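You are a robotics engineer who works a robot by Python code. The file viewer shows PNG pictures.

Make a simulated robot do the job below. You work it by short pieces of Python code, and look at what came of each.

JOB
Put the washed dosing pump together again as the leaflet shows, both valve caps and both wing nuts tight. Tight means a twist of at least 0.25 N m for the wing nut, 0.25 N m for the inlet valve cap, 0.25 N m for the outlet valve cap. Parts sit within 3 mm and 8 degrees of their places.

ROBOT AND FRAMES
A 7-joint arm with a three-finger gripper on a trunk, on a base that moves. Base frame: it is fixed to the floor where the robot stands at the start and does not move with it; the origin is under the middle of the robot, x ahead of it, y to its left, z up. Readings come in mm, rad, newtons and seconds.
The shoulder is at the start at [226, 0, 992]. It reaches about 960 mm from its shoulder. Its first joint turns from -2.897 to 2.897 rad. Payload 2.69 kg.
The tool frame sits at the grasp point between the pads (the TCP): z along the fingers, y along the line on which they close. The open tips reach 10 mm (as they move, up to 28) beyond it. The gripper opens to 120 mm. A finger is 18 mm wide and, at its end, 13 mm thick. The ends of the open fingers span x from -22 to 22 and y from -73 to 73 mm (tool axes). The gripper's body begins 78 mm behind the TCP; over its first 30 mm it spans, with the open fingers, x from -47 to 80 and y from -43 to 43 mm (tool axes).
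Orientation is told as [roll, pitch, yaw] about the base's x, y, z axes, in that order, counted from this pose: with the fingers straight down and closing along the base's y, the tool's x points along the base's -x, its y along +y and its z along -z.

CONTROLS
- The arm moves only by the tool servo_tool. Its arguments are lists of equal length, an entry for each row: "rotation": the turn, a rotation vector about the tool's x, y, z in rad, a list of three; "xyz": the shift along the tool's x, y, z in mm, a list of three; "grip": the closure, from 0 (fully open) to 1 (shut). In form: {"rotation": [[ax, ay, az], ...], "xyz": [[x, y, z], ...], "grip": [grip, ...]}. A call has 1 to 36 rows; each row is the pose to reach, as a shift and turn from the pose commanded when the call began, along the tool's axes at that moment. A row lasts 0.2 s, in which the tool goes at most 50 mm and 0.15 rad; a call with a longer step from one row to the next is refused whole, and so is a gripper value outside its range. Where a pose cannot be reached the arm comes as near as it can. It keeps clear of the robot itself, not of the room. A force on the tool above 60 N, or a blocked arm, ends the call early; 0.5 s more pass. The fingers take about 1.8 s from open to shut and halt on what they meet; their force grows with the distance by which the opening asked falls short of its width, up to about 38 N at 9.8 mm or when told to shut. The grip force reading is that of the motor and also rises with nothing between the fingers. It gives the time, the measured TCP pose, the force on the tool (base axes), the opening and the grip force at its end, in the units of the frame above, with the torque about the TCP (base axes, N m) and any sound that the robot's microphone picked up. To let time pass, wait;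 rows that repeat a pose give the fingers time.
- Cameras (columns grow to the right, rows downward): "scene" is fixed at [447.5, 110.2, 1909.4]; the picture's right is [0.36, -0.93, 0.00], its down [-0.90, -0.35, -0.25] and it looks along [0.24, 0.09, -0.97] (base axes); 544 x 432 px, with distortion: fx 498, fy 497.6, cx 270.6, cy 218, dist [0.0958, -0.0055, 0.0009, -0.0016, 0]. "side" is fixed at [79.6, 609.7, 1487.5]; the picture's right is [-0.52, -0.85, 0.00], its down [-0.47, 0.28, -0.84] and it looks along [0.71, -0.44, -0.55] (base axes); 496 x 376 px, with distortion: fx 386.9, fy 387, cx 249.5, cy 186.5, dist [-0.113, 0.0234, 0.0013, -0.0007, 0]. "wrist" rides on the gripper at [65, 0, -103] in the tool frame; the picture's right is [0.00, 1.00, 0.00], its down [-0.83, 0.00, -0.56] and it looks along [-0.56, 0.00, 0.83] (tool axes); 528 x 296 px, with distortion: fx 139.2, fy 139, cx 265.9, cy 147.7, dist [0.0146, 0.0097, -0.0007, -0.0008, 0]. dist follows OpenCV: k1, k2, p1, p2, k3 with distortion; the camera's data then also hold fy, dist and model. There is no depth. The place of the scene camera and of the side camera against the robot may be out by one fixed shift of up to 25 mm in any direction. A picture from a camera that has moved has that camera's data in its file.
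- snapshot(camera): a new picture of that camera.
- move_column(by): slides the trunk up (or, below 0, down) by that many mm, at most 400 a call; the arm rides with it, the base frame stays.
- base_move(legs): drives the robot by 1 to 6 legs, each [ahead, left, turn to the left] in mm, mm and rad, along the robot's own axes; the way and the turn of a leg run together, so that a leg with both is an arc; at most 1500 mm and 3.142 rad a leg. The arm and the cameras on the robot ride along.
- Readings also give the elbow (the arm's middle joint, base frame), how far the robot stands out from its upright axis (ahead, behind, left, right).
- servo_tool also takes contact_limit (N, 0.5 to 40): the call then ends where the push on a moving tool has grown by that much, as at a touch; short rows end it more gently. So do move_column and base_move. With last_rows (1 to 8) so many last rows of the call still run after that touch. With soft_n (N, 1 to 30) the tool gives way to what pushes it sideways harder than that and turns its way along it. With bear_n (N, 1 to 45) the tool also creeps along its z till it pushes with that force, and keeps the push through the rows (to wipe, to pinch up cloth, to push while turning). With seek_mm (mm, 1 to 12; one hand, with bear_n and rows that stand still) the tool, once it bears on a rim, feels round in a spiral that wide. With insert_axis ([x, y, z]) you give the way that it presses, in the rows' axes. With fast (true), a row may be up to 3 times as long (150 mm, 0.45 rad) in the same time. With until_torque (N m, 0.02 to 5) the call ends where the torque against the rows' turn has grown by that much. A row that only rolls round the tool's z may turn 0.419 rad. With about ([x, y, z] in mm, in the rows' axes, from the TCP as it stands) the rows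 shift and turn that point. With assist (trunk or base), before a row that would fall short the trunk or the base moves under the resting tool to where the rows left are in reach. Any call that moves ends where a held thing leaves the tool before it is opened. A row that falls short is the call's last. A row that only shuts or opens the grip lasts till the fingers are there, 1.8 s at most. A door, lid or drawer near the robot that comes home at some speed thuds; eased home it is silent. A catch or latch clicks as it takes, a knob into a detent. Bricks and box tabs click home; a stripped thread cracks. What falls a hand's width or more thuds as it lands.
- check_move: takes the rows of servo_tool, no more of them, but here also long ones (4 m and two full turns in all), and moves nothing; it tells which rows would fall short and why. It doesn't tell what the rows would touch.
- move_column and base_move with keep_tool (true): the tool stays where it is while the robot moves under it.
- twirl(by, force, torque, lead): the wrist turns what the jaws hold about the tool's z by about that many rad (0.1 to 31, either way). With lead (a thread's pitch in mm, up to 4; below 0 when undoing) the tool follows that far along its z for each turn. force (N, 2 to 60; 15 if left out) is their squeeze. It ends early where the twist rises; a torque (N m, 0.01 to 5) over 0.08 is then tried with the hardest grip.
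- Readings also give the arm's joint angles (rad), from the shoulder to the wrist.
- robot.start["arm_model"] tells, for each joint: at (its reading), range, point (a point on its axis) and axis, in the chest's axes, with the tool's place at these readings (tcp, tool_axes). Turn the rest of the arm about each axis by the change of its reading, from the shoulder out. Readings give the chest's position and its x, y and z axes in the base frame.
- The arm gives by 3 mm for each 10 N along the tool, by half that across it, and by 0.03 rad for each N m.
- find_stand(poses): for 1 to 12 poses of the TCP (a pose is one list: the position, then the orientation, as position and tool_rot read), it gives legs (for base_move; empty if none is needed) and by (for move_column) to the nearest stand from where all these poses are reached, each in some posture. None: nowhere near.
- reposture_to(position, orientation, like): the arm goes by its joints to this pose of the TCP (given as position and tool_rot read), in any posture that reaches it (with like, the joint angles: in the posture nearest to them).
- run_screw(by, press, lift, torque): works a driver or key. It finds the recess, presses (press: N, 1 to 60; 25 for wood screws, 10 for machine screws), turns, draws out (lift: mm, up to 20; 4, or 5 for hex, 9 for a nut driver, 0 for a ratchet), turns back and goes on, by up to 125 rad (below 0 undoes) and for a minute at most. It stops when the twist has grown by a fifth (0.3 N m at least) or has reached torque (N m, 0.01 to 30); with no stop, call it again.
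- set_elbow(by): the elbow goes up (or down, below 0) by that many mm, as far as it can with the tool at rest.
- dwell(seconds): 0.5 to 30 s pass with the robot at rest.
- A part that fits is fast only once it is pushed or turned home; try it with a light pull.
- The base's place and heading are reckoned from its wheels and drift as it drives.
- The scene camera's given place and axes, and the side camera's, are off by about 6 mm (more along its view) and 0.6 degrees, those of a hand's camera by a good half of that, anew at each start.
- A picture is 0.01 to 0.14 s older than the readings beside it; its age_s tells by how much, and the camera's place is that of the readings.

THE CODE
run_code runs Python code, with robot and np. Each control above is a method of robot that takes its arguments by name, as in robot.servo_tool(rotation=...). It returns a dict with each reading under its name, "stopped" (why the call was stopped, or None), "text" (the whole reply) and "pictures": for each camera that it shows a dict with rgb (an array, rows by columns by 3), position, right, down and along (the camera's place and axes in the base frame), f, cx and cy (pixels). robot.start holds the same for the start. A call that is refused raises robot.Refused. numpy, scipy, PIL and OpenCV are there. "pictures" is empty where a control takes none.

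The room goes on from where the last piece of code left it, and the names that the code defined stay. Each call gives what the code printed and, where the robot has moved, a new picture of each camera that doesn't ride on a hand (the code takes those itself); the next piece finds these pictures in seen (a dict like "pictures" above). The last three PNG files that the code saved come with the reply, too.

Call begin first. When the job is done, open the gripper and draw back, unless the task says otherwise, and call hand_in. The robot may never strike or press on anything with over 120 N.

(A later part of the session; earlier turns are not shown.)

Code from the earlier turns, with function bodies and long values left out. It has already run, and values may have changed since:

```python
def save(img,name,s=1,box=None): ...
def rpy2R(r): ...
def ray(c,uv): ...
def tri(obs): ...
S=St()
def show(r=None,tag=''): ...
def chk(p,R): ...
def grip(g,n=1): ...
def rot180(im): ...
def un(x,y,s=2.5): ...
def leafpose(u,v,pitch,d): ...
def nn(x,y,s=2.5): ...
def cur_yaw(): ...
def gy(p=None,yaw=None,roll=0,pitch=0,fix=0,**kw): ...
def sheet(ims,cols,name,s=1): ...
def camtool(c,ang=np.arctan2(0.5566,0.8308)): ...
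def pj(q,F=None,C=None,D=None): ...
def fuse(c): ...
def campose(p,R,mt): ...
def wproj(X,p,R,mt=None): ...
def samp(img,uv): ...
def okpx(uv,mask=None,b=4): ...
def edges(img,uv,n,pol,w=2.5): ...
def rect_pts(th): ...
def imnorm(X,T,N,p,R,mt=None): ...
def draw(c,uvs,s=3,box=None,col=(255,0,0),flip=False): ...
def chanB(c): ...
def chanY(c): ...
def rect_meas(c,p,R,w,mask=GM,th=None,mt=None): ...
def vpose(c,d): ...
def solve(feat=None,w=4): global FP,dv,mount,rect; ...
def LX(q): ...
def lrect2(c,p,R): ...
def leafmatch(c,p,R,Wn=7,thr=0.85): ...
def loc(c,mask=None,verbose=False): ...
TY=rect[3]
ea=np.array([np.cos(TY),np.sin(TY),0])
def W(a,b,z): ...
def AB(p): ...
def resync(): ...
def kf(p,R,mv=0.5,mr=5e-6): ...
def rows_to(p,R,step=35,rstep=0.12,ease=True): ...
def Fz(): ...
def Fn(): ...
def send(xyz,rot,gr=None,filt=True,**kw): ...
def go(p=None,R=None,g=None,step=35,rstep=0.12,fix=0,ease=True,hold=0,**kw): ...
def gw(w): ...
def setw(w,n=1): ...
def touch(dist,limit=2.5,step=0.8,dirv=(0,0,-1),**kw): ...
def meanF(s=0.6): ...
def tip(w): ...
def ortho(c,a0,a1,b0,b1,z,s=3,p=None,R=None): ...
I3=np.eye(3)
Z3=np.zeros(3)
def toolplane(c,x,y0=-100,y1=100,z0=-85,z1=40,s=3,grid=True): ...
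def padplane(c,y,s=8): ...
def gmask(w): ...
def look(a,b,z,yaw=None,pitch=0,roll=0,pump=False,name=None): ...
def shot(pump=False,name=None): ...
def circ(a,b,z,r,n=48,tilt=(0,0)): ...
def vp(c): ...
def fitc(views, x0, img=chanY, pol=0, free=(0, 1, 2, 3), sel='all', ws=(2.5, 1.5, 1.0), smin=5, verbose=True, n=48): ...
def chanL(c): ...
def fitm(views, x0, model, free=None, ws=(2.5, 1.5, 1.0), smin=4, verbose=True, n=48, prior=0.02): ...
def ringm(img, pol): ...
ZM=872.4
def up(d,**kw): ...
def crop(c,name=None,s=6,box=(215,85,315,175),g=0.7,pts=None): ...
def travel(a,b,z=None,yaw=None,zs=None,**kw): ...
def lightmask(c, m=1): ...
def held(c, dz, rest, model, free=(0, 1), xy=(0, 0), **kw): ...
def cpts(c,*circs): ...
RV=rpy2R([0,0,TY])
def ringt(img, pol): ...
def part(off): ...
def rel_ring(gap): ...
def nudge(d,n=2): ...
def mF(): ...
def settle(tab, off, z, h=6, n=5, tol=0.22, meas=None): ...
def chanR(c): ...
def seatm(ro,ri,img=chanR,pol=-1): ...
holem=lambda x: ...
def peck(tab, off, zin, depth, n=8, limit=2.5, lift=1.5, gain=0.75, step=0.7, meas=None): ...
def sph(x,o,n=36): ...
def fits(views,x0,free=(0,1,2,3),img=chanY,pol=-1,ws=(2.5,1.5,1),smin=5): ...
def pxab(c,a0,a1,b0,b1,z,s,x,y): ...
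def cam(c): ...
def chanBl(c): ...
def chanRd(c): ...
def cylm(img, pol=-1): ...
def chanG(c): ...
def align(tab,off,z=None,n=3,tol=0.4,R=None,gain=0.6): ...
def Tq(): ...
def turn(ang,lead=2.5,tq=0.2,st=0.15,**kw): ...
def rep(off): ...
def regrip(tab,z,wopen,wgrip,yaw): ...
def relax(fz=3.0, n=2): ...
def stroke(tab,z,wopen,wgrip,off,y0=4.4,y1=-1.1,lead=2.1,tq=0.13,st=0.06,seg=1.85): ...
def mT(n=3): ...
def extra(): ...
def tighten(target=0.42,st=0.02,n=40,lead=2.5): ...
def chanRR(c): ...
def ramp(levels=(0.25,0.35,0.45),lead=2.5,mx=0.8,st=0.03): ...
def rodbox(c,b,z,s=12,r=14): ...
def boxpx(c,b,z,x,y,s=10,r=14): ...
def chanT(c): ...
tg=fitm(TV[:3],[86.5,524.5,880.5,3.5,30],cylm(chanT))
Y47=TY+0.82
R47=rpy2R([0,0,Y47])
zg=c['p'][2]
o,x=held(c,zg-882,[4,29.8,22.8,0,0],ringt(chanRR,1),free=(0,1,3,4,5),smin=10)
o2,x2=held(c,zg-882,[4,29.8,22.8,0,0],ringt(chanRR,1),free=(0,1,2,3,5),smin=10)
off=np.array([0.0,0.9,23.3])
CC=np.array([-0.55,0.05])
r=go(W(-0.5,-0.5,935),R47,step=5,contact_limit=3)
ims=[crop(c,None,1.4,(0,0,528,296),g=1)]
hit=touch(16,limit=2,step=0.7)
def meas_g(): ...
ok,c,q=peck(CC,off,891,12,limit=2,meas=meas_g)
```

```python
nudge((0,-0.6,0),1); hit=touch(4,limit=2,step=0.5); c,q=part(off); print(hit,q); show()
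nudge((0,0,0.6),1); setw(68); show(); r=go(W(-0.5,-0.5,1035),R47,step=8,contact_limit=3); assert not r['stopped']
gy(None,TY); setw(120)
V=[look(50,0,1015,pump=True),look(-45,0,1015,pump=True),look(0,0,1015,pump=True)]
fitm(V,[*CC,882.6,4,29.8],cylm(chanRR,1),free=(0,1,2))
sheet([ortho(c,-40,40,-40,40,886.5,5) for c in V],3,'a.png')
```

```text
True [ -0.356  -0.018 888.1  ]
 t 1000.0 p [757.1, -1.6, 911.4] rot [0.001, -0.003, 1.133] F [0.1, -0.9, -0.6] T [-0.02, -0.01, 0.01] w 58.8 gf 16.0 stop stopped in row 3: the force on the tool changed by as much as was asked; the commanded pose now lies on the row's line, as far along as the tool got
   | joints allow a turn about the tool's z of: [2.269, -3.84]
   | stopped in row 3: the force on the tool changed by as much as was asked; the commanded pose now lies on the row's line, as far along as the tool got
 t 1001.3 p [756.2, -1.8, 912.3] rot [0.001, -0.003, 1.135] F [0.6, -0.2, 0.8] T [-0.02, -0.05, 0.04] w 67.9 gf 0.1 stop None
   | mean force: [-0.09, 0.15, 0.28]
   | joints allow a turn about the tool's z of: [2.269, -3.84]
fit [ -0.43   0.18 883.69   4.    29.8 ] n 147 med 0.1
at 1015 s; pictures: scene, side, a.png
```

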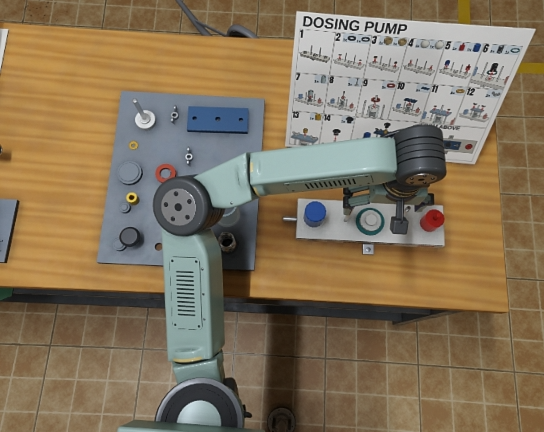

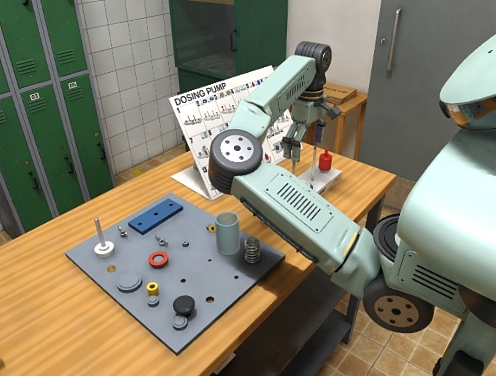

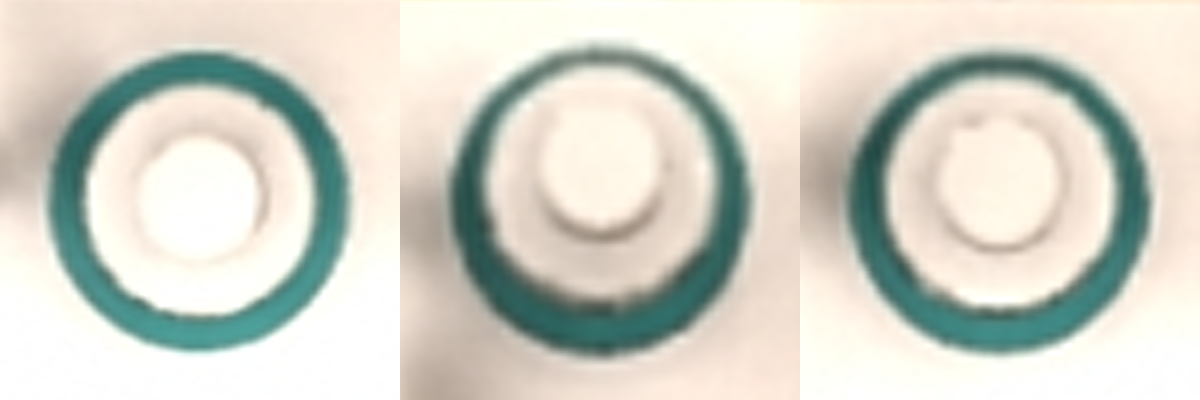

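```python
go(W(0,0,1050)); setw(46); travel(-62.7,297.4,990,zs=1050); r=go(W(-62.7,297.4,960),RV,step=8,contact_limit=3); assert not r['stopped']
c=shot(); ims=[crop(c,None,5,(220,70,310,160))]
r=go(W(-62.7,297.4,929),RV,step=4,contact_limit=3); assert not r['stopped']
c=shot(); ims.append(crop(c,None,5,(220,85,310,175))); print(AB(c['p']))
setw(38); setw(28,2); show(); c=shot(); zg=c['p'][2]; ims.append(crop(c,None,5,(220,85,310,175))); sheet(ims,3,'a.png')
```

```text
[-62.669 297.235 929.01 ]
 t 1028.2 p [605.0, 263.0, 930.5] rot [-0.002, 0.003, 0.322] F [0.4, -0.7, -0.2] T [0.0, -0.01, 0.0] w 31.6 gf 12.3 stop None
   | mean force: [-0.26, 0.02, 0.18]
   | joints allow a turn about the tool's z of: [1.047, -0.873]
at 1028 s; pictures: scene, side, a.png
```

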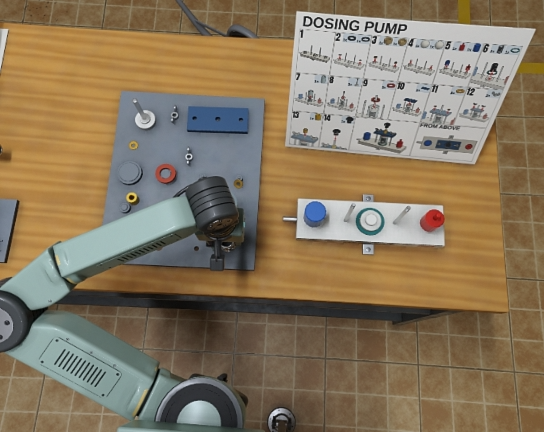

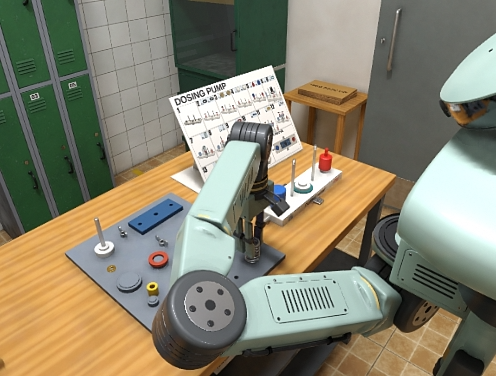

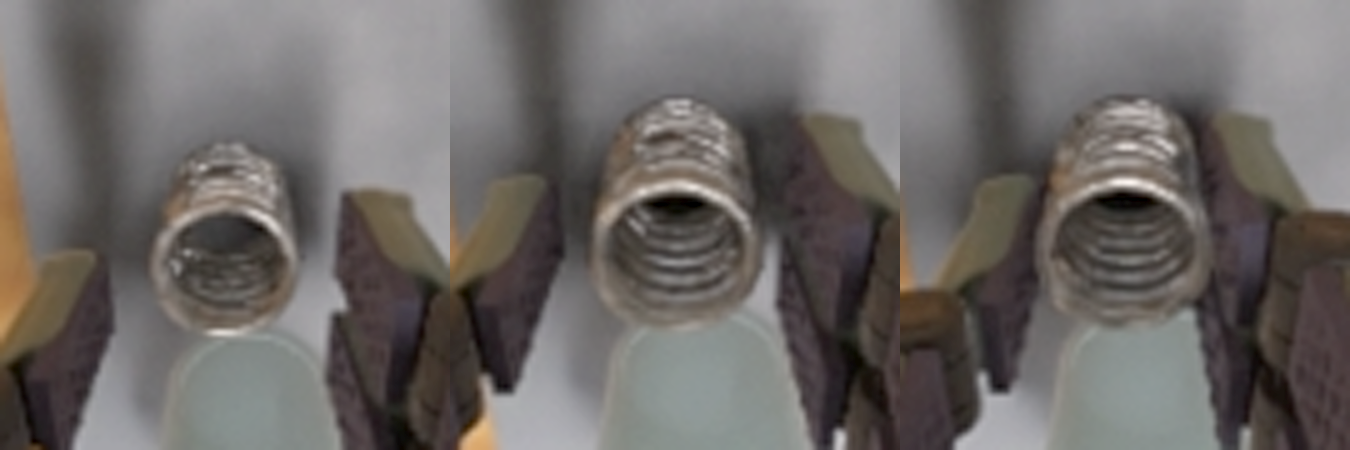

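```python
up(8,step=2); r=up(95,step=12,contact_limit=4); assert not r['stopped']
travel(-0.5,0,1000,yaw=Y47,zs=1078); c=shot(True)
o,x=held(c,zg-ZM,[48,16.2],cylm(chanY,1),free=(0,1,3),smin=6); print(o)
ims=[crop(c,None,5,(220,75,310,165),pts=cpts(c,(*x[:3],x[4]),(x[0],x[1],x[2]+x[3],x[4])))]
off=np.array([0.0,0.9,zg-ZM])
c=align(CC,off,905+off[2],R=R47,tol=0.6)
hit=touch(14,limit=2,step=0.7); c,q=part(off); print(hit,q); show()
ims.append(crop(c,None,5,(220,75,310,165))); sheet(ims,2,'a.png')
```

```text
fit [ -3.03  -1.61 942.81  49.13  16.2 ] n 37 med 0.15
[ 1.61   1.257 57.342]
  align: part [ -1.46  -1.25 904.8 ] err [0.91 1.3 ] rpy [  -0.6    2.6 1139. ]
  align: part [ -0.84   0.34 904.55] err [ 0.29 -0.29] rpy [  -1.     2.  1137.9]
True [ -1.02   -0.053 896.769]
 t 1046.3 p [755.3, -1.4, 954.5] rot [-0.002, 0.002, 1.137] F [0.4, -0.5, 0.0] T [0.03, -0.04, 0.0] w 31.6 gf 11.4 stop stopped in row 14: the force on the tool changed by as much as was asked; the commanded pose now lies on the row's line, as far along as the tool got
   | joints allow a turn about the tool's z of: [2.269, -3.84]
   | stopped in row 14: the force on the tool changed by as much as was asked; the commanded pose now lies on the row's line, as far along as the tool got
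at 1046 s; pictures: scene, side, a.png
```

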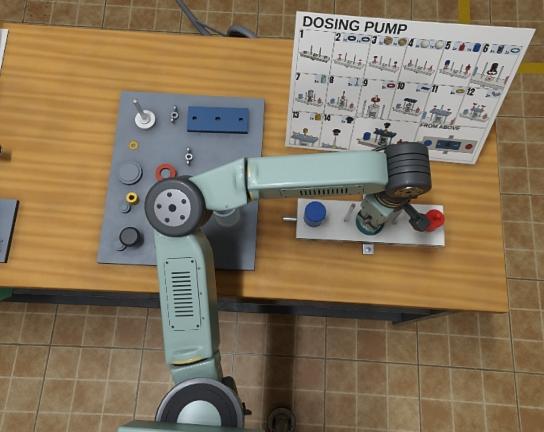

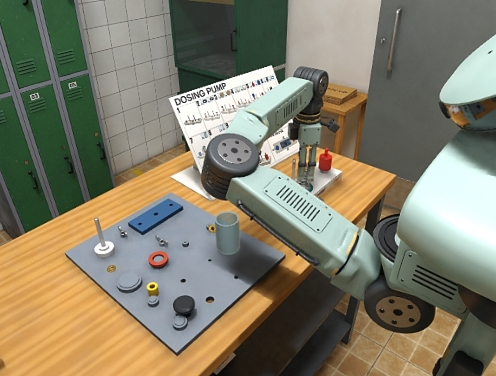

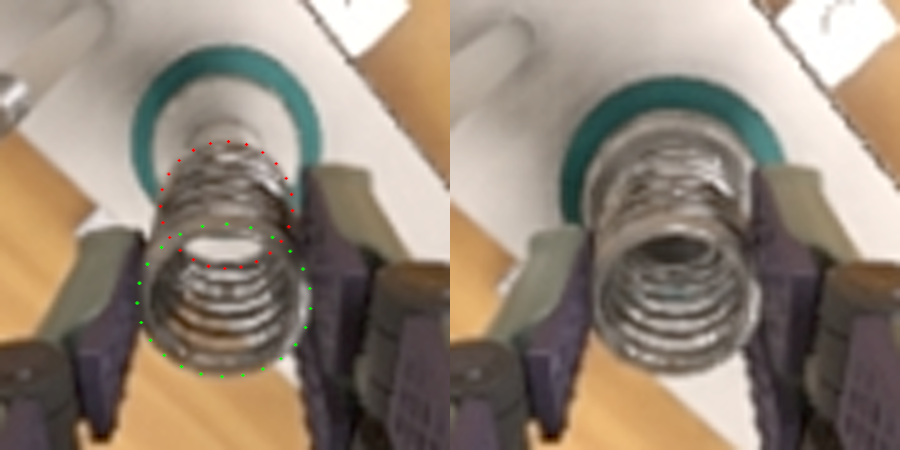

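```python
for i in range(6):
    nudge((0,0,-0.7),1); f=mF(); c,q=part(off); print(f,Tq(),q,S.r['gripper_width'])
    if f[2]>4: break
o,x=held(c,zg-ZM,[48,16.2],cylm(chanY,0),free=(0,1,3),smin=6); print(o)
crop(c,'a.png',9,(220,75,310,165),g=1);
```

```text
[0.074 0.197 0.52 ] [-0.006 -0.019  0.03 ] [ -0.796   1.383 896.179] 31.6
[ 0.131 -0.116  2.38 ] [-0.019  0.006 -0.01 ] [ -0.824   1.346 896.167] 31.6
[ 0.94  -0.085  4.56 ] [-0.019  0.006  0.04 ] [ -0.569   1.558 896.043] 31.6
fit [ -0.22   1.87 896.04  46.24  16.2 ] n 32 med 0.16
[-0.469  0.861 57.337]
at 1048 s; pictures: scene, side, a.png
```

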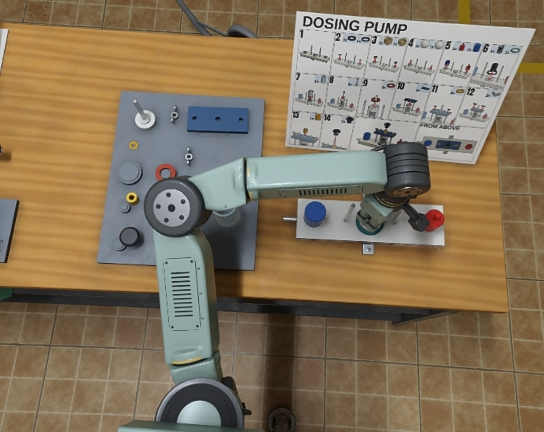

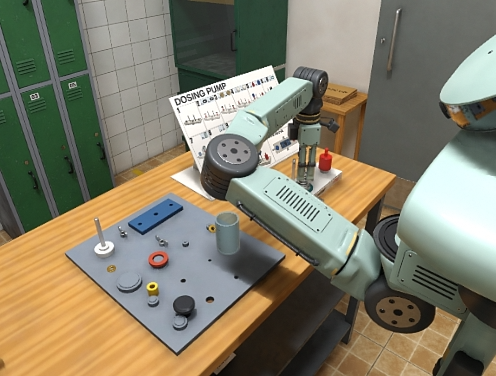

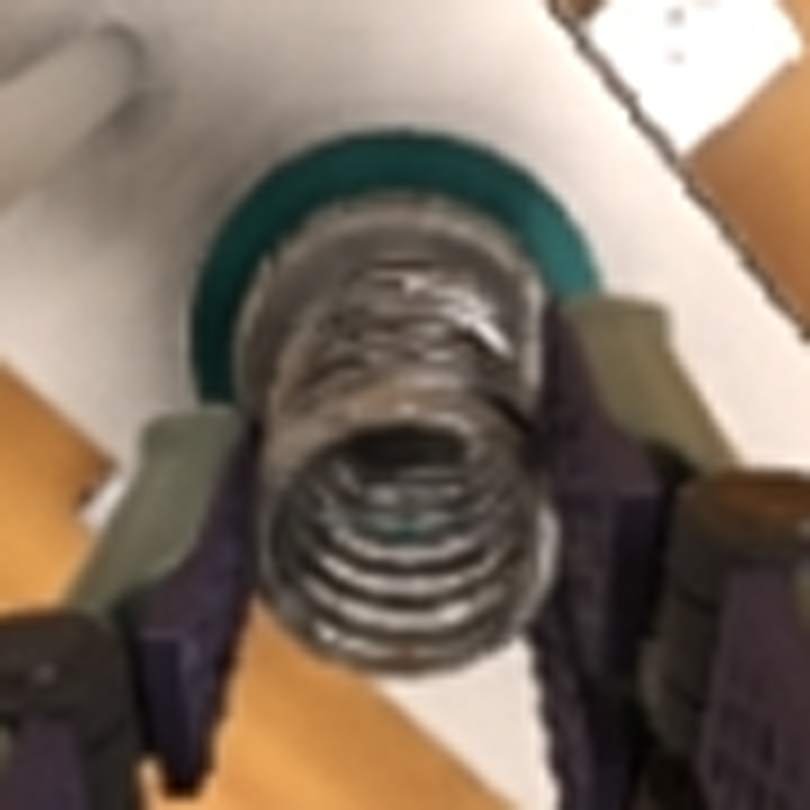

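```python
nudge((0,0,1.8),1); nudge((0,-1.0,0),1); c,q=part(off); print(q,mF())
hit=touch(3,limit=1.5,step=0.5); c,q=part(off); print(q)
setw(44); resync(); r=go(W(-0.5,-0.5,1035),R47,step=8,contact_limit=3); assert not r['stopped']
gy(None,TY); setw(120)
V=[look(62,0,1015,pump=True),look(-45,0,1015,pump=True),look(0,0,1015,pump=True)]
spr=fitm(V,[*CC,943,16.15,14],lambda x:[(x[0],x[1],x[2],x[3],'far',1,chanY),(x[0],x[1],x[2],x[4],'all',0,chanY)],free=(0,1,2),ws=(1.5,1,1))
sheet([ortho(c,-40,40,-40,40,943,5) for c in V],3,'a.png')
```

```text
[ -0.188   0.711 895.642] [ 0.215  0.824 -0.18 ]
[ -0.162   0.75  895.632]
fit [ -0.02  -0.12 940.95  16.15  14.  ] n 163 med 0.39
at 1064 s; pictures: scene, side, a.png
```

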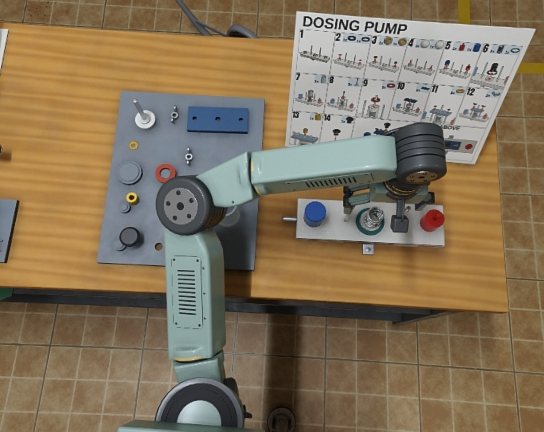

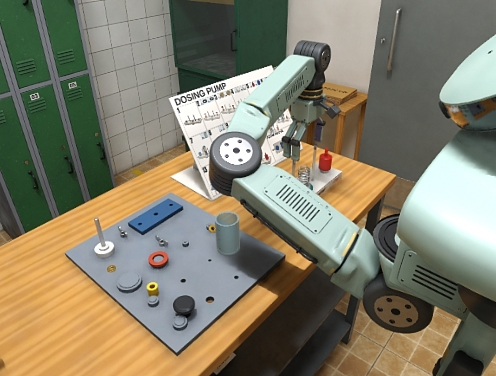

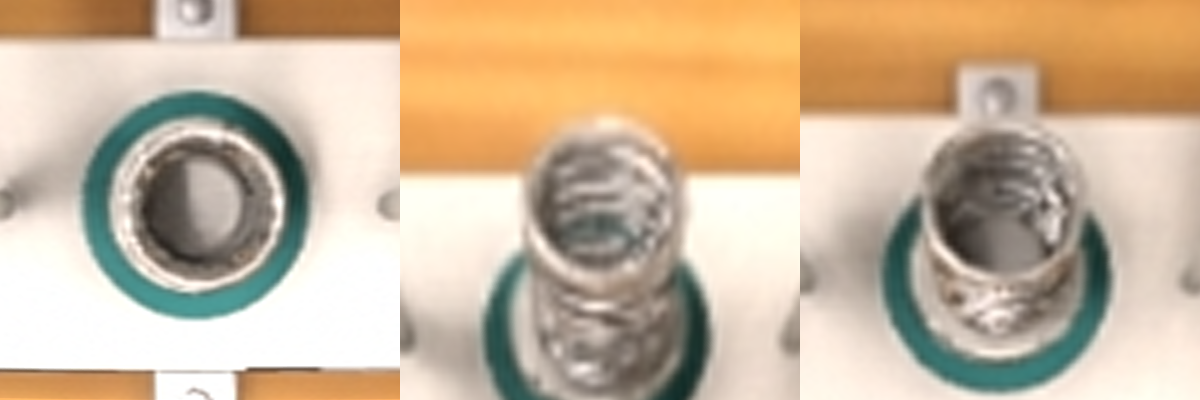

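```python
go(W(0,0,1050)); setw(72); travel(3.1,304.9,1000,zs=1050); c=shot(); c['mask']=lightmask(c)
glm=lambda x:[(x[0],x[1],x[2],x[3],'far',-1,chanB),(x[0],x[1],x[2],x[4],'all',1,chanB)]
V=[c,look(50,305,1000)]; V[1]['mask']=lightmask(V[1]); gl=fitm(V,[3.1,305.6,955,27.5,23.3],glm)
go(W(gl[0],gl[1]-0.7,1000),RV); r=go(W(gl[0],gl[1]-0.7,955),RV,step=4,contact_limit=3); assert not r['stopped']
c=shot(); ims=[crop(c,None,4,(205,70,325,190))]; print(AB(c['p']))
setw(61); setw(50,2); show(); setw(47,2); c=shot(); zg=c['p'][2]; show(); print(zg)
print(chk(W(0,0,1102),[0,0,Y47]))
up(8,step=2); r=go(W(gl[0],gl[1],1102),step=15); assert not r['stopped']
gy(W(-0.5,0,1102),Y47); show(); c=shot(True); ims.append(crop(c,None,4,(205,70,325,190))); sheet(ims,2,'a.png')
```

```text
fit [  2.99 306.44 955.44  27.54  23.03] n 177 med 0.14
[  3.207 305.674 955.4  ]
 t 1077.6 p [664.9, 291.1, 955.9] rot [0.0, -0.002, 0.315] F [0.6, -0.1, -0.9] T [0.03, 0.0, -0.01] w 53.7 gf 12.6 stop None
   | mean force: [0.25, 0.1, -0.19]
   | joints allow a turn about the tool's z of: [0.873, -1.222]
 t 1078.4 p [664.9, 291.1, 955.9] rot [0.0, -0.002, 0.315] F [1.1, 0.5, 0.1] T [0.03, 0.0, 0.02] w 53.7 gf 21.3 stop None
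   | mean force: [0.51, 0.2, -0.07]
   | joints allow a turn about the tool's z of: [0.873, -1.222]
955.4261084869245
every row is in reach
 t 1086.9 p [756.9, -2.4, 1101.5] rot [-0.001, -0.005, 1.13] F [-0.5, 0.2, -0.5] T [0.0, -0.03, 0.02] w 53.7 gf 22.0 stop None
   | joints allow a turn about the tool's z of: [2.094, -3.84]
at 1087 s; pictures: scene, side, a.png
```

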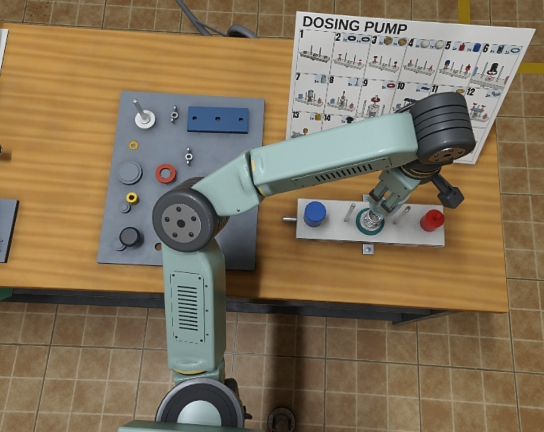

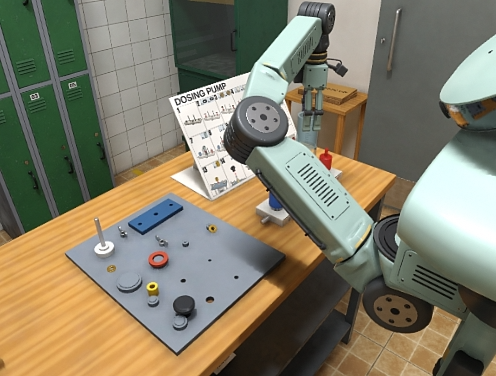

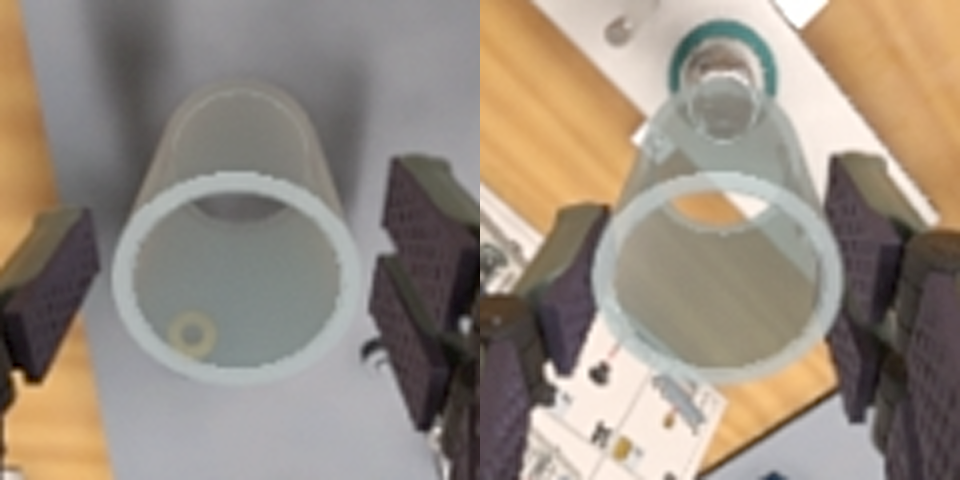

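```python
def tcirc(x,y,z,r,n=40):
    t=np.linspace(0,2*np.pi,n,endpoint=False); return wproj(np.c_[x+r*np.cos(t),y+r*np.sin(t),np.full(n,z)],Z3,I3)
hb=zg-ZM
r=go(W(-0.5,-0.3,1035),R47,step=8,contact_limit=3); c2=shot(True)
pts=[tcirc(0,0.8,0.5,27.1),tcirc(0,0.8,hb,27.1),tcirc(0,0.8,hb,23)]
sheet([crop(v,None,8,(225,75,305,175),g=1,pts=pts) for v in (c,c2)],2,'a.png')
```

```text
at 1090 s; pictures: scene, side, a.png
```

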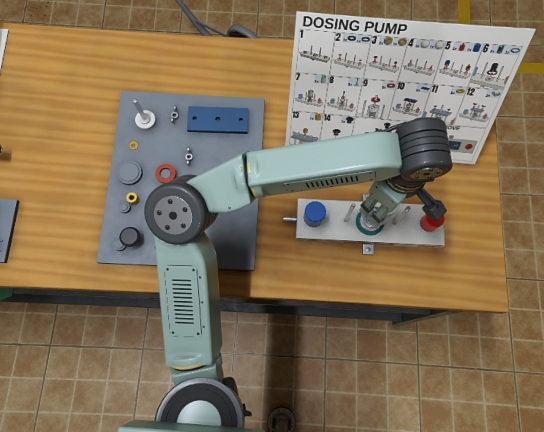

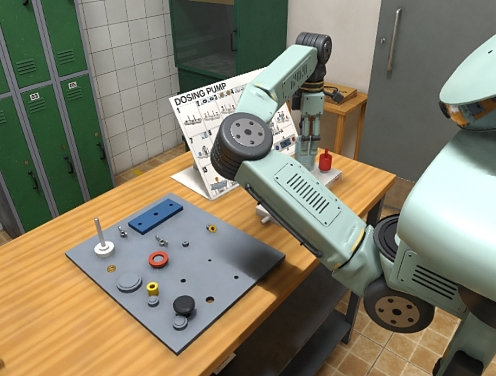

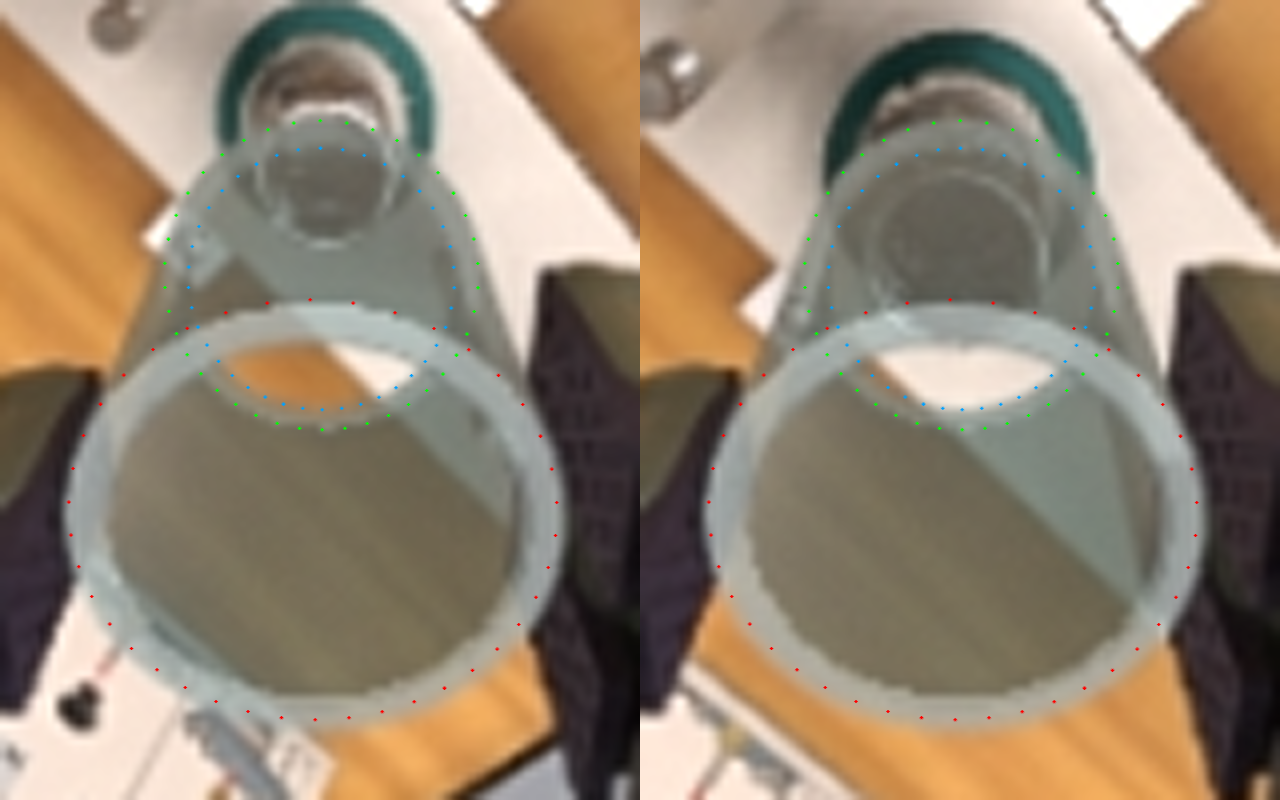

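```python
off=np.array([0.0,0.85,hb])
c=align(CC,off,None,R=R47,tol=1.0,n=1)
hit=touch(1035-(899+hb),limit=2.5,step=2); assert not hit
c=align(CC,off,None,R=R47,tol=0.6,n=2)
hit=touch(16,limit=2.5,step=0.7); c,q=part(off); print(hit,q)
if q[2]>889: ok,c,q=peck(CC,off,889,10,n=6)
show(); crop(c,'a.png',7,(225,75,305,175),g=1);
```

```text
align: part [ -0.56   1.26 951.28] err [ 0.01 -1.21] rpy [   1.6   -5.1 1139. ]
  align: part [ -1.61  -0.65 951.11] err [1.06 0.7 ] rpy [   1.8    7.9 1138.4]
  align: part [ -1.92  -0.25 898.57] err [1.37 0.3 ] rpy [   2.1    6.9 1139.1]
  align: part [ -0.8   -0.24 897.66] err [0.25 0.29] rpy [   1.5    7.5 1139.5]
True [ -1.532  -0.037 889.273]
  peck 0 part [ -1.53  -0.04 889.27] err [0.98 0.09] F [0.4 0.5 0.2] w 53.7
  peck 1 part [ -0.31  -0.7  888.63] err [-0.24  0.75] F [0.  0.3 0.8] w 53.7
 t 1103.0 p [756.7, -1.7, 972.0] rot [0.0, 0.009, 1.136] F [0.0, 0.3, 0.8] T [0.02, -0.01, 0.03] w 53.7 gf 21.7 stop stopped in row 4: the force on the tool changed by as much as was asked; the commanded pose now lies on the row's line, as far along as the tool got
   | joints allow a turn about the tool's z of: [2.269, -3.84]
   | stopped in row 4: the force on the tool changed by as much as was asked; the commanded pose now lies on the row's line, as far along as the tool got
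at 1103 s; pictures: scene, side, a.png
```

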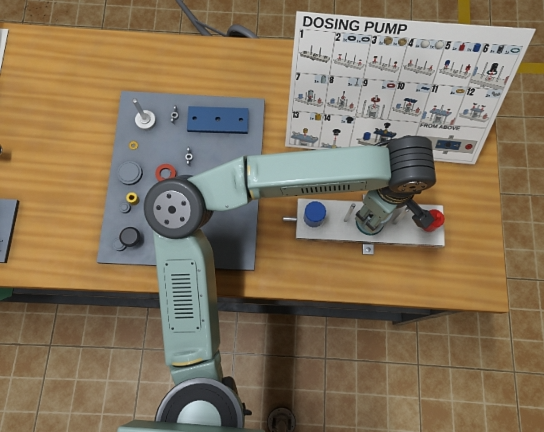

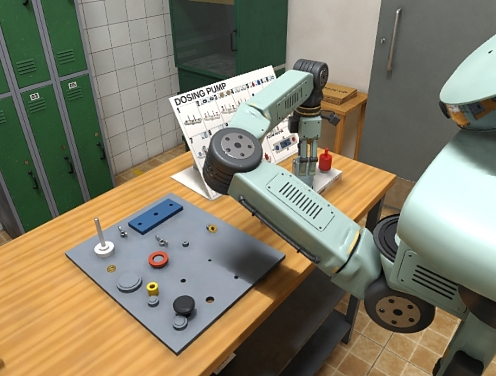

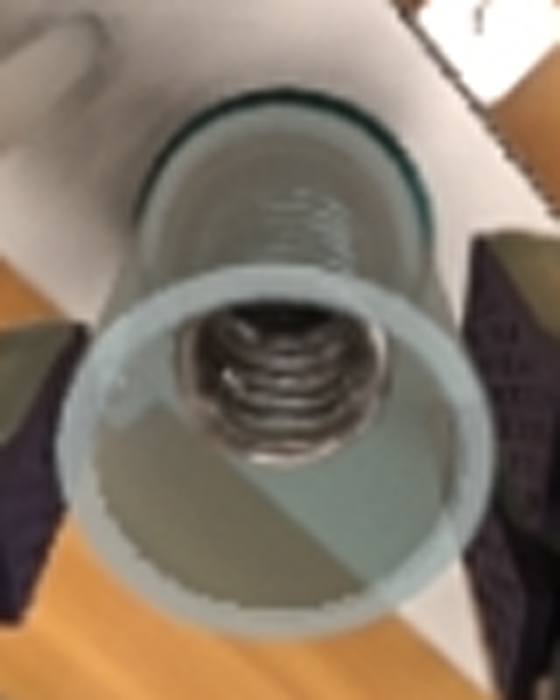

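```python
for i in range(6):
    nudge((0,0,-0.8),1); f=mF(); c,q=part(off); print(f,Tq(),q,c['p0'][2])
    if f[2]>7: break
nudge((0,0,f[2]/3.3-0.3),1); print(mF())
setw(66); resync(); r=go(W(-0.5,-0.5,1035),R47,step=8,contact_limit=3); assert not r['stopped']
gy(None,TY); setw(120)
V=[look(55,0,1020,pump=True),look(-45,0,1020,pump=True),look(0,0,1020,pump=True),look(0,30,1020,pump=True)]
g2=fitm(V,[*CC,971,27.3,23],lambda x:[(x[0],x[1],x[2],x[3],'far',0,chanY),(x[0],x[1],x[2],x[4],'all',1,chanB)])
fitm(V[:2],[*CC,882.6,4,29.8],lambda x:[(x[0],x[1],x[2],x[4],'near',1,chanRR)],free=(2,))
sheet([ortho(c,-40,40,-40,40,g2[2],5) for c in V[:3]],3,'a.png')
```

```text
[0.287 0.075 0.28 ] [0.035 0.01  0.01 ] [ -0.286  -0.668 888.635] 971.4523755076636
[ 0.051 -0.101  2.38 ] [ 0.003 -0.022 -0.01 ] [ -0.351  -0.694 888.562] 971.394183261199
[ 0.434 -0.509  4.61 ] [ 0.079 -0.015 -0.02 ] [ -0.324  -0.696 888.521] 971.3480059286344
[ 0.736 -0.681  6.87 ] [ 0.067 -0.022  0.01 ] [ -0.356  -0.695 888.525] 971.3472691707916
[0.862 0.13  8.52 ] [ 0.092  0.023 -0.01 ] [ -0.375  -0.698 888.526] 971.3470925357733
[-0.923 -0.089  3.38 ]
fit [ -0.07   0.01 971.71  27.66  23.13] n 295 med 0.19
fit [ -0.55   0.05 884.72   4.    29.8 ] n 21 med 0.06
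at 1120 s; pictures: scene, side, a.png
```

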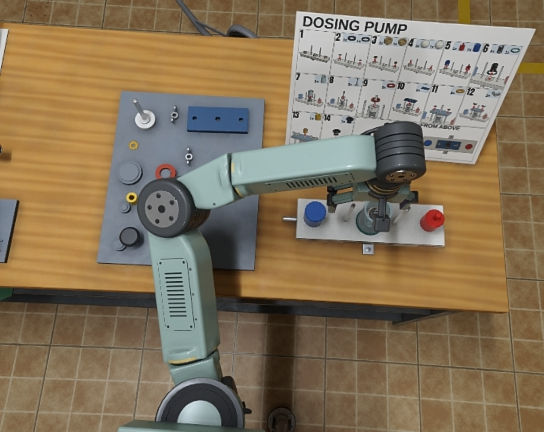

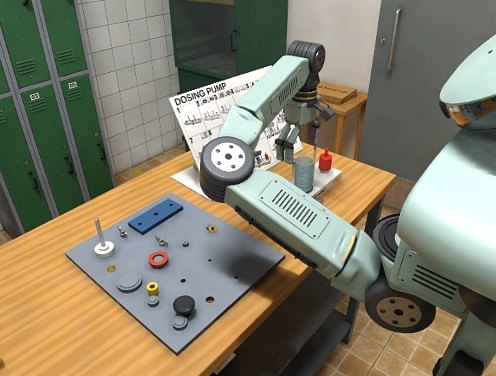

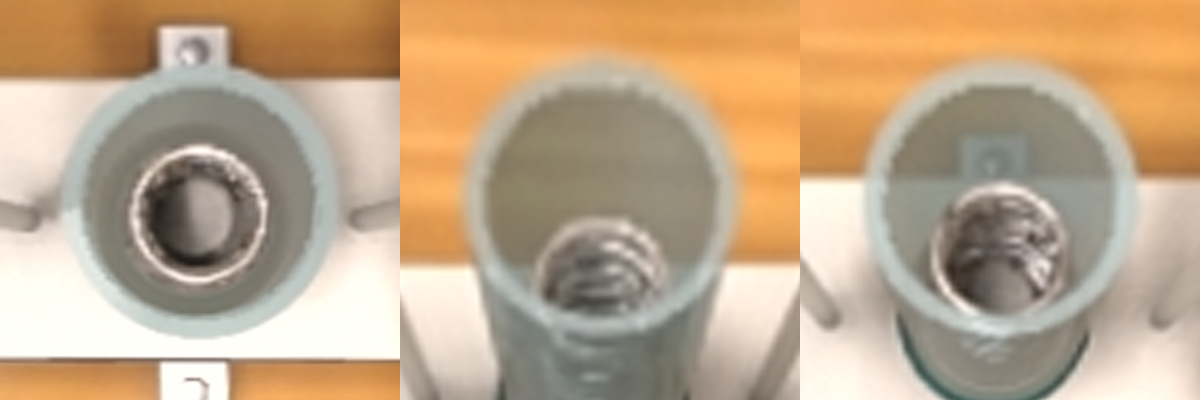

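```python
ZB=884.4
go(W(0,30,1050)); travel(210,504,995,zs=1050)
PV=[shot(),look(260,504,995),look(150,504,995),look(150,504,945),look(140,504,925,pitch=-0.35)]
go(W(150,504,995),RV); 
QV=[look(215,400,995),look(219,345,940),look(265,345,940),look(175,345,950)]
sheet([ortho(c,175,245,469,539,888,5) for c in PV[:3]],3,'a.png')
ims=[]
for c in PV[2:]:
    u=wproj(W(210,504,925),*vp(c))[0].astype(int); y0=max(u[1]-60,0); ims.append(crop(c,None,5,(u[0]-40,y0,u[0]+40,y0+130),g=0.8)[::-1,::-1])
sheet(ims,3,'b.png')
```

```text
WARN off [-2.464 -5.809 -0.7  ]
 t 1124.9 p [798.0, 537.5, 1049.3] rot [-0.003, 0.001, 0.319] F [-0.3, 1.0, -1.3] T [-0.02, 0.0, 0.04] w 119.8 gf 0.0 stop None
   | out of reach, approached as far as the arm can: row 22 (row 22: joint 6, 7 at its end (1 is at the shoulder); short by 7.0 mm and 0.0 rad)
   | joints allow a turn about the tool's z of: [0.0, -6.109]
WARN off [-35.717 -11.558  -1.1  ]
 t 1126.9 p [812.3, 547.2, 993.9] rot [0.001, 0.002, 0.316] F [0.7, -0.1, -0.4] T [0.02, 0.0, -0.03] w 119.8 gf 0.1 stop None
   | out of reach, approached as far as the arm can: row 2 (row 2: joint 7 at its end (1 is at the shoulder); short by 12.0 mm and 0.0 rad)
   | joints allow a turn about the tool's z of: [0.0, -5.934]
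at 1139 s; pictures: scene, side, a.png, b.png
```

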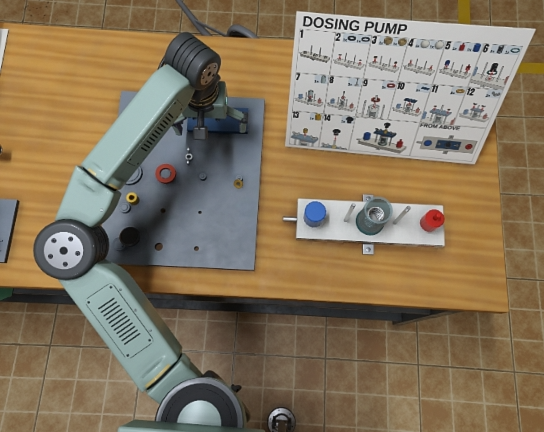

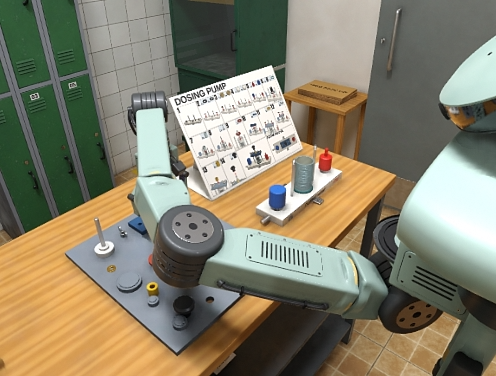

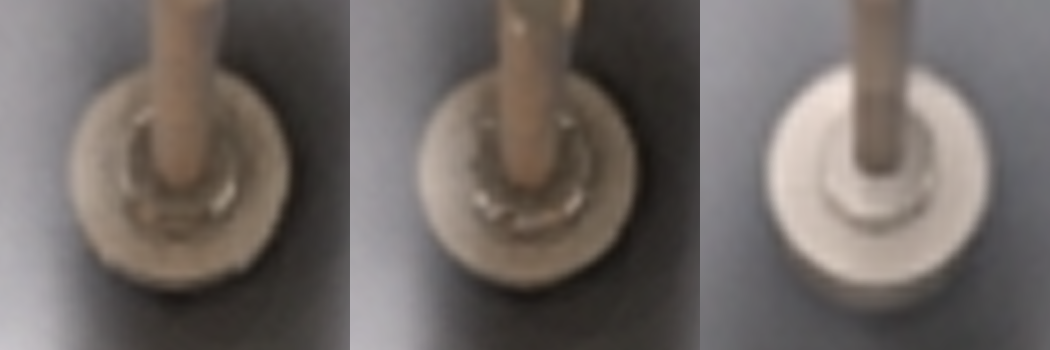

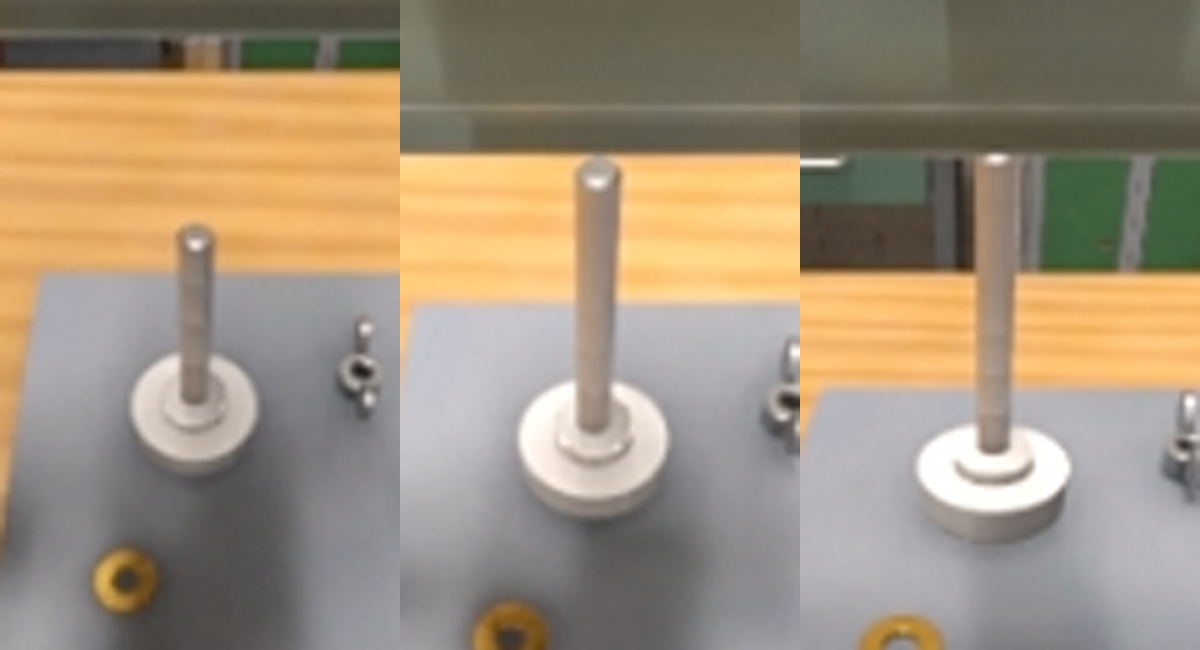

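```python
for v in PV+QV: v['mask']=lightmask(v,2)
ph=fitm(PV,[210,504.5,ZM,14,22.3],cylm(chanY),smin=4)
def bpx(c,x,y):
    u=wproj(W(210,504,925),*vp(c))[0].astype(int); y0=max(u[1]-60,0); return (u[0]-40+(400-x-0.5)/5-0.5, y0+(650-y-0.5)/5-0.5)
X,e=tri([(cam(PV[2]),bpx(PV[2],196,238)),(cam(PV[3]),bpx(PV[3],198,174))]); print(AB(X),e)
for i,(x,y) in ((2,(196,238)),(3,(198,174))):
    c=cam(PV[i]); d=ray(c,bpx(PV[i],x,y))[0]; t=((W(ph[0],0,0)-c['position'])@ea)/(d@ea); print(AB(c['position']+t*d))
sheet([ortho(c,180,260,265,420,882,4) for c in QV[1:]],2,'a.png')
ims=[]
for c in PV[2:]:
    u=wproj(W(210,504,890),*vp(c))[0].astype(int); ims.append(crop(c,None,8,(u[0]-25,u[1]-25,u[0]+25,u[1]+25),g=1,pts=cpts(c,(*ph[:3],ph[4]),(ph[0],ph[1],ph[2]+ph[3],ph[4]),(ph[0],ph[1],ph[2]+ph[3]+5,11.5)))[::-1,::-1])
sheet(ims,3,'b.png')
```

```text
fit [211.54 503.42 875.3   10.93  21.91] n 196 med 0.15
[211.027 503.726 970.376] [array([0.1, 0. ]), array([-0.1, -0. ])]
[211.545 503.621 969.834]
[211.545 503.805 970.052]
at 1139 s; pictures: a.png, b.png
```

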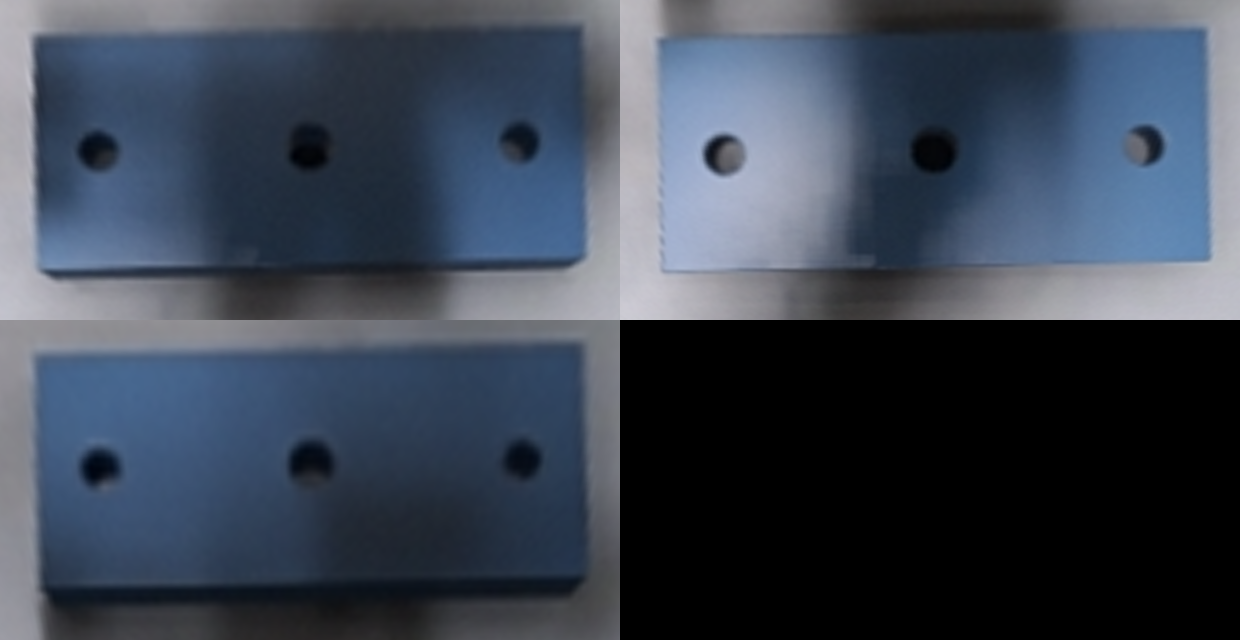

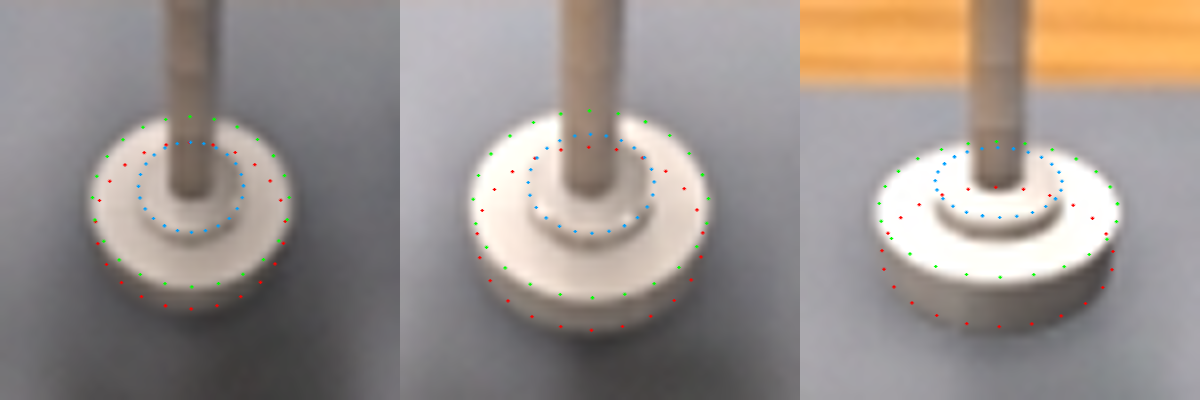

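```python
go(W(175,345,1010)); setw(30)
print(chk(W(211.3,503.6,1010),[0,0,Y47]),chk(W(211.3,503.6,967),[0,0,Y47]),chk(W(211.3,503.6,1060),[0,0,Y47]))
yo=R47@np.array([0,-1.2,0])
gy(W(211.3,503.6,1015)+yo,Y47,fix=1); c=shot(); c['mask']=lightmask(c); x=fitm([c],[211.3,503.6,ZM,14,22],cylm(chanY),free=(0,1))
r=go(W(211.3,503.6,967)+yo,R47,step=4,contact_limit=3); assert not r['stopped']
c=shot(); c['mask']=lightmask(c); ims=[crop(c,None,5,(220,75,310,185))]; print(AB(c['p'])); x=fitm([c],[211.3,503.6,ZM,14,22],cylm(chanY),free=(0,1))
setw(16); show(); setw(3,2); show(); c=shot(); zg=c['p'][2]
ims.append(crop(c,None,5,(220,75,310,185))); sheet(ims,2,'a.png')
```

```text
every row is in reach every row is in reach every row is in reach
fit [212.  503.3 872.4  14.   22. ] n 43 med 0.24
[212.57  502.84  967.592]
fit [212.65 505.51 872.4   14.    22.  ] n 28 med 0.25
 t 1150.2 p [803.0, 542.4, 967.8] rot [0.0, -0.001, 1.133] F [-0.2, -0.6, 0.2] T [-0.03, -0.01, 0.02] w 16.7 gf 0.1 stop None
   | mean force: [0.05, -0.04, 0.07]
   | joints allow a turn about the tool's z of: [0.873, -5.236]
 t 1151.2 p [803.1, 542.4, 967.7] rot [0.0, -0.001, 1.133] F [0.3, 0.1, 0.0] T [0.01, -0.03, 0.0] w 7.2 gf 17.0 stop None
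   | mean force: [0.01, -0.08, 0.3]
   | joints allow a turn about the tool's z of: [0.873, -5.236]
at 1151 s; pictures: scene, side, a.png
```

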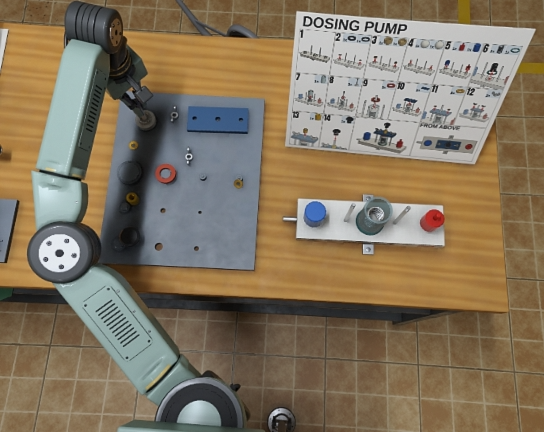

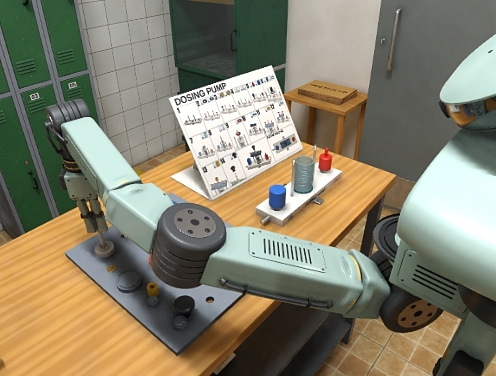

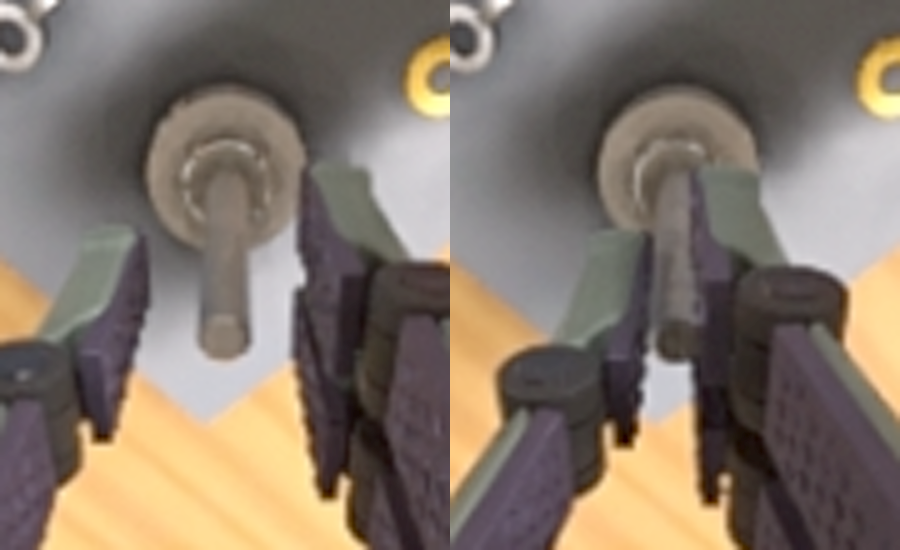

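```python
r=up(15,step=2,contact_limit=5); show(); up(45,step=12)
print(chk(W(100,300,1116),[0,0,Y47]))
go(W(100,300,1116),R47,step=22); c0=shot(); go(W(-0.5,0,1116),R47,step=22); show()
c=shot(True); hp=zg-ZM
o,x=held(c0,hp,[14,22],cylm(chanY,0),free=(0,1),xy=(0,1.8),smin=4); print(o)
pts=[tcirc(o[0],o[1],hp,22),tcirc(o[0],o[1],hp-14,22),tcirc(0,o[1],-2.3,4.7,16)]
sheet([crop(v,None,7,(230,75,300,165),g=1,pts=pts) for v in (c0,c)],2,'a.png')
```

```text
t 1153.8 p [803.4, 542.3, 981.3] rot [0.0, -0.001, 1.133] F [-0.4, 0.0, -1.4] T [-0.01, -0.02, -0.01] w 7.2 gf 16.3 stop None
   | joints allow a turn about the tool's z of: [0.873, -5.236]
every row is in reach
 t 1164.5 p [758.3, -1.9, 1116.0] rot [0.002, 0.0, 1.132] F [-1.0, 0.4, -1.0] T [0.0, 0.0, 0.01] w 7.2 gf 16.3 stop None
   | joints allow a turn about the tool's z of: [2.094, -3.84]
fit [  98.85  300.74 1020.03   14.     22.  ] n 24 med 0.11
[ 0.222  2.177 95.095]
at 1164 s; pictures: scene, side, a.png
```

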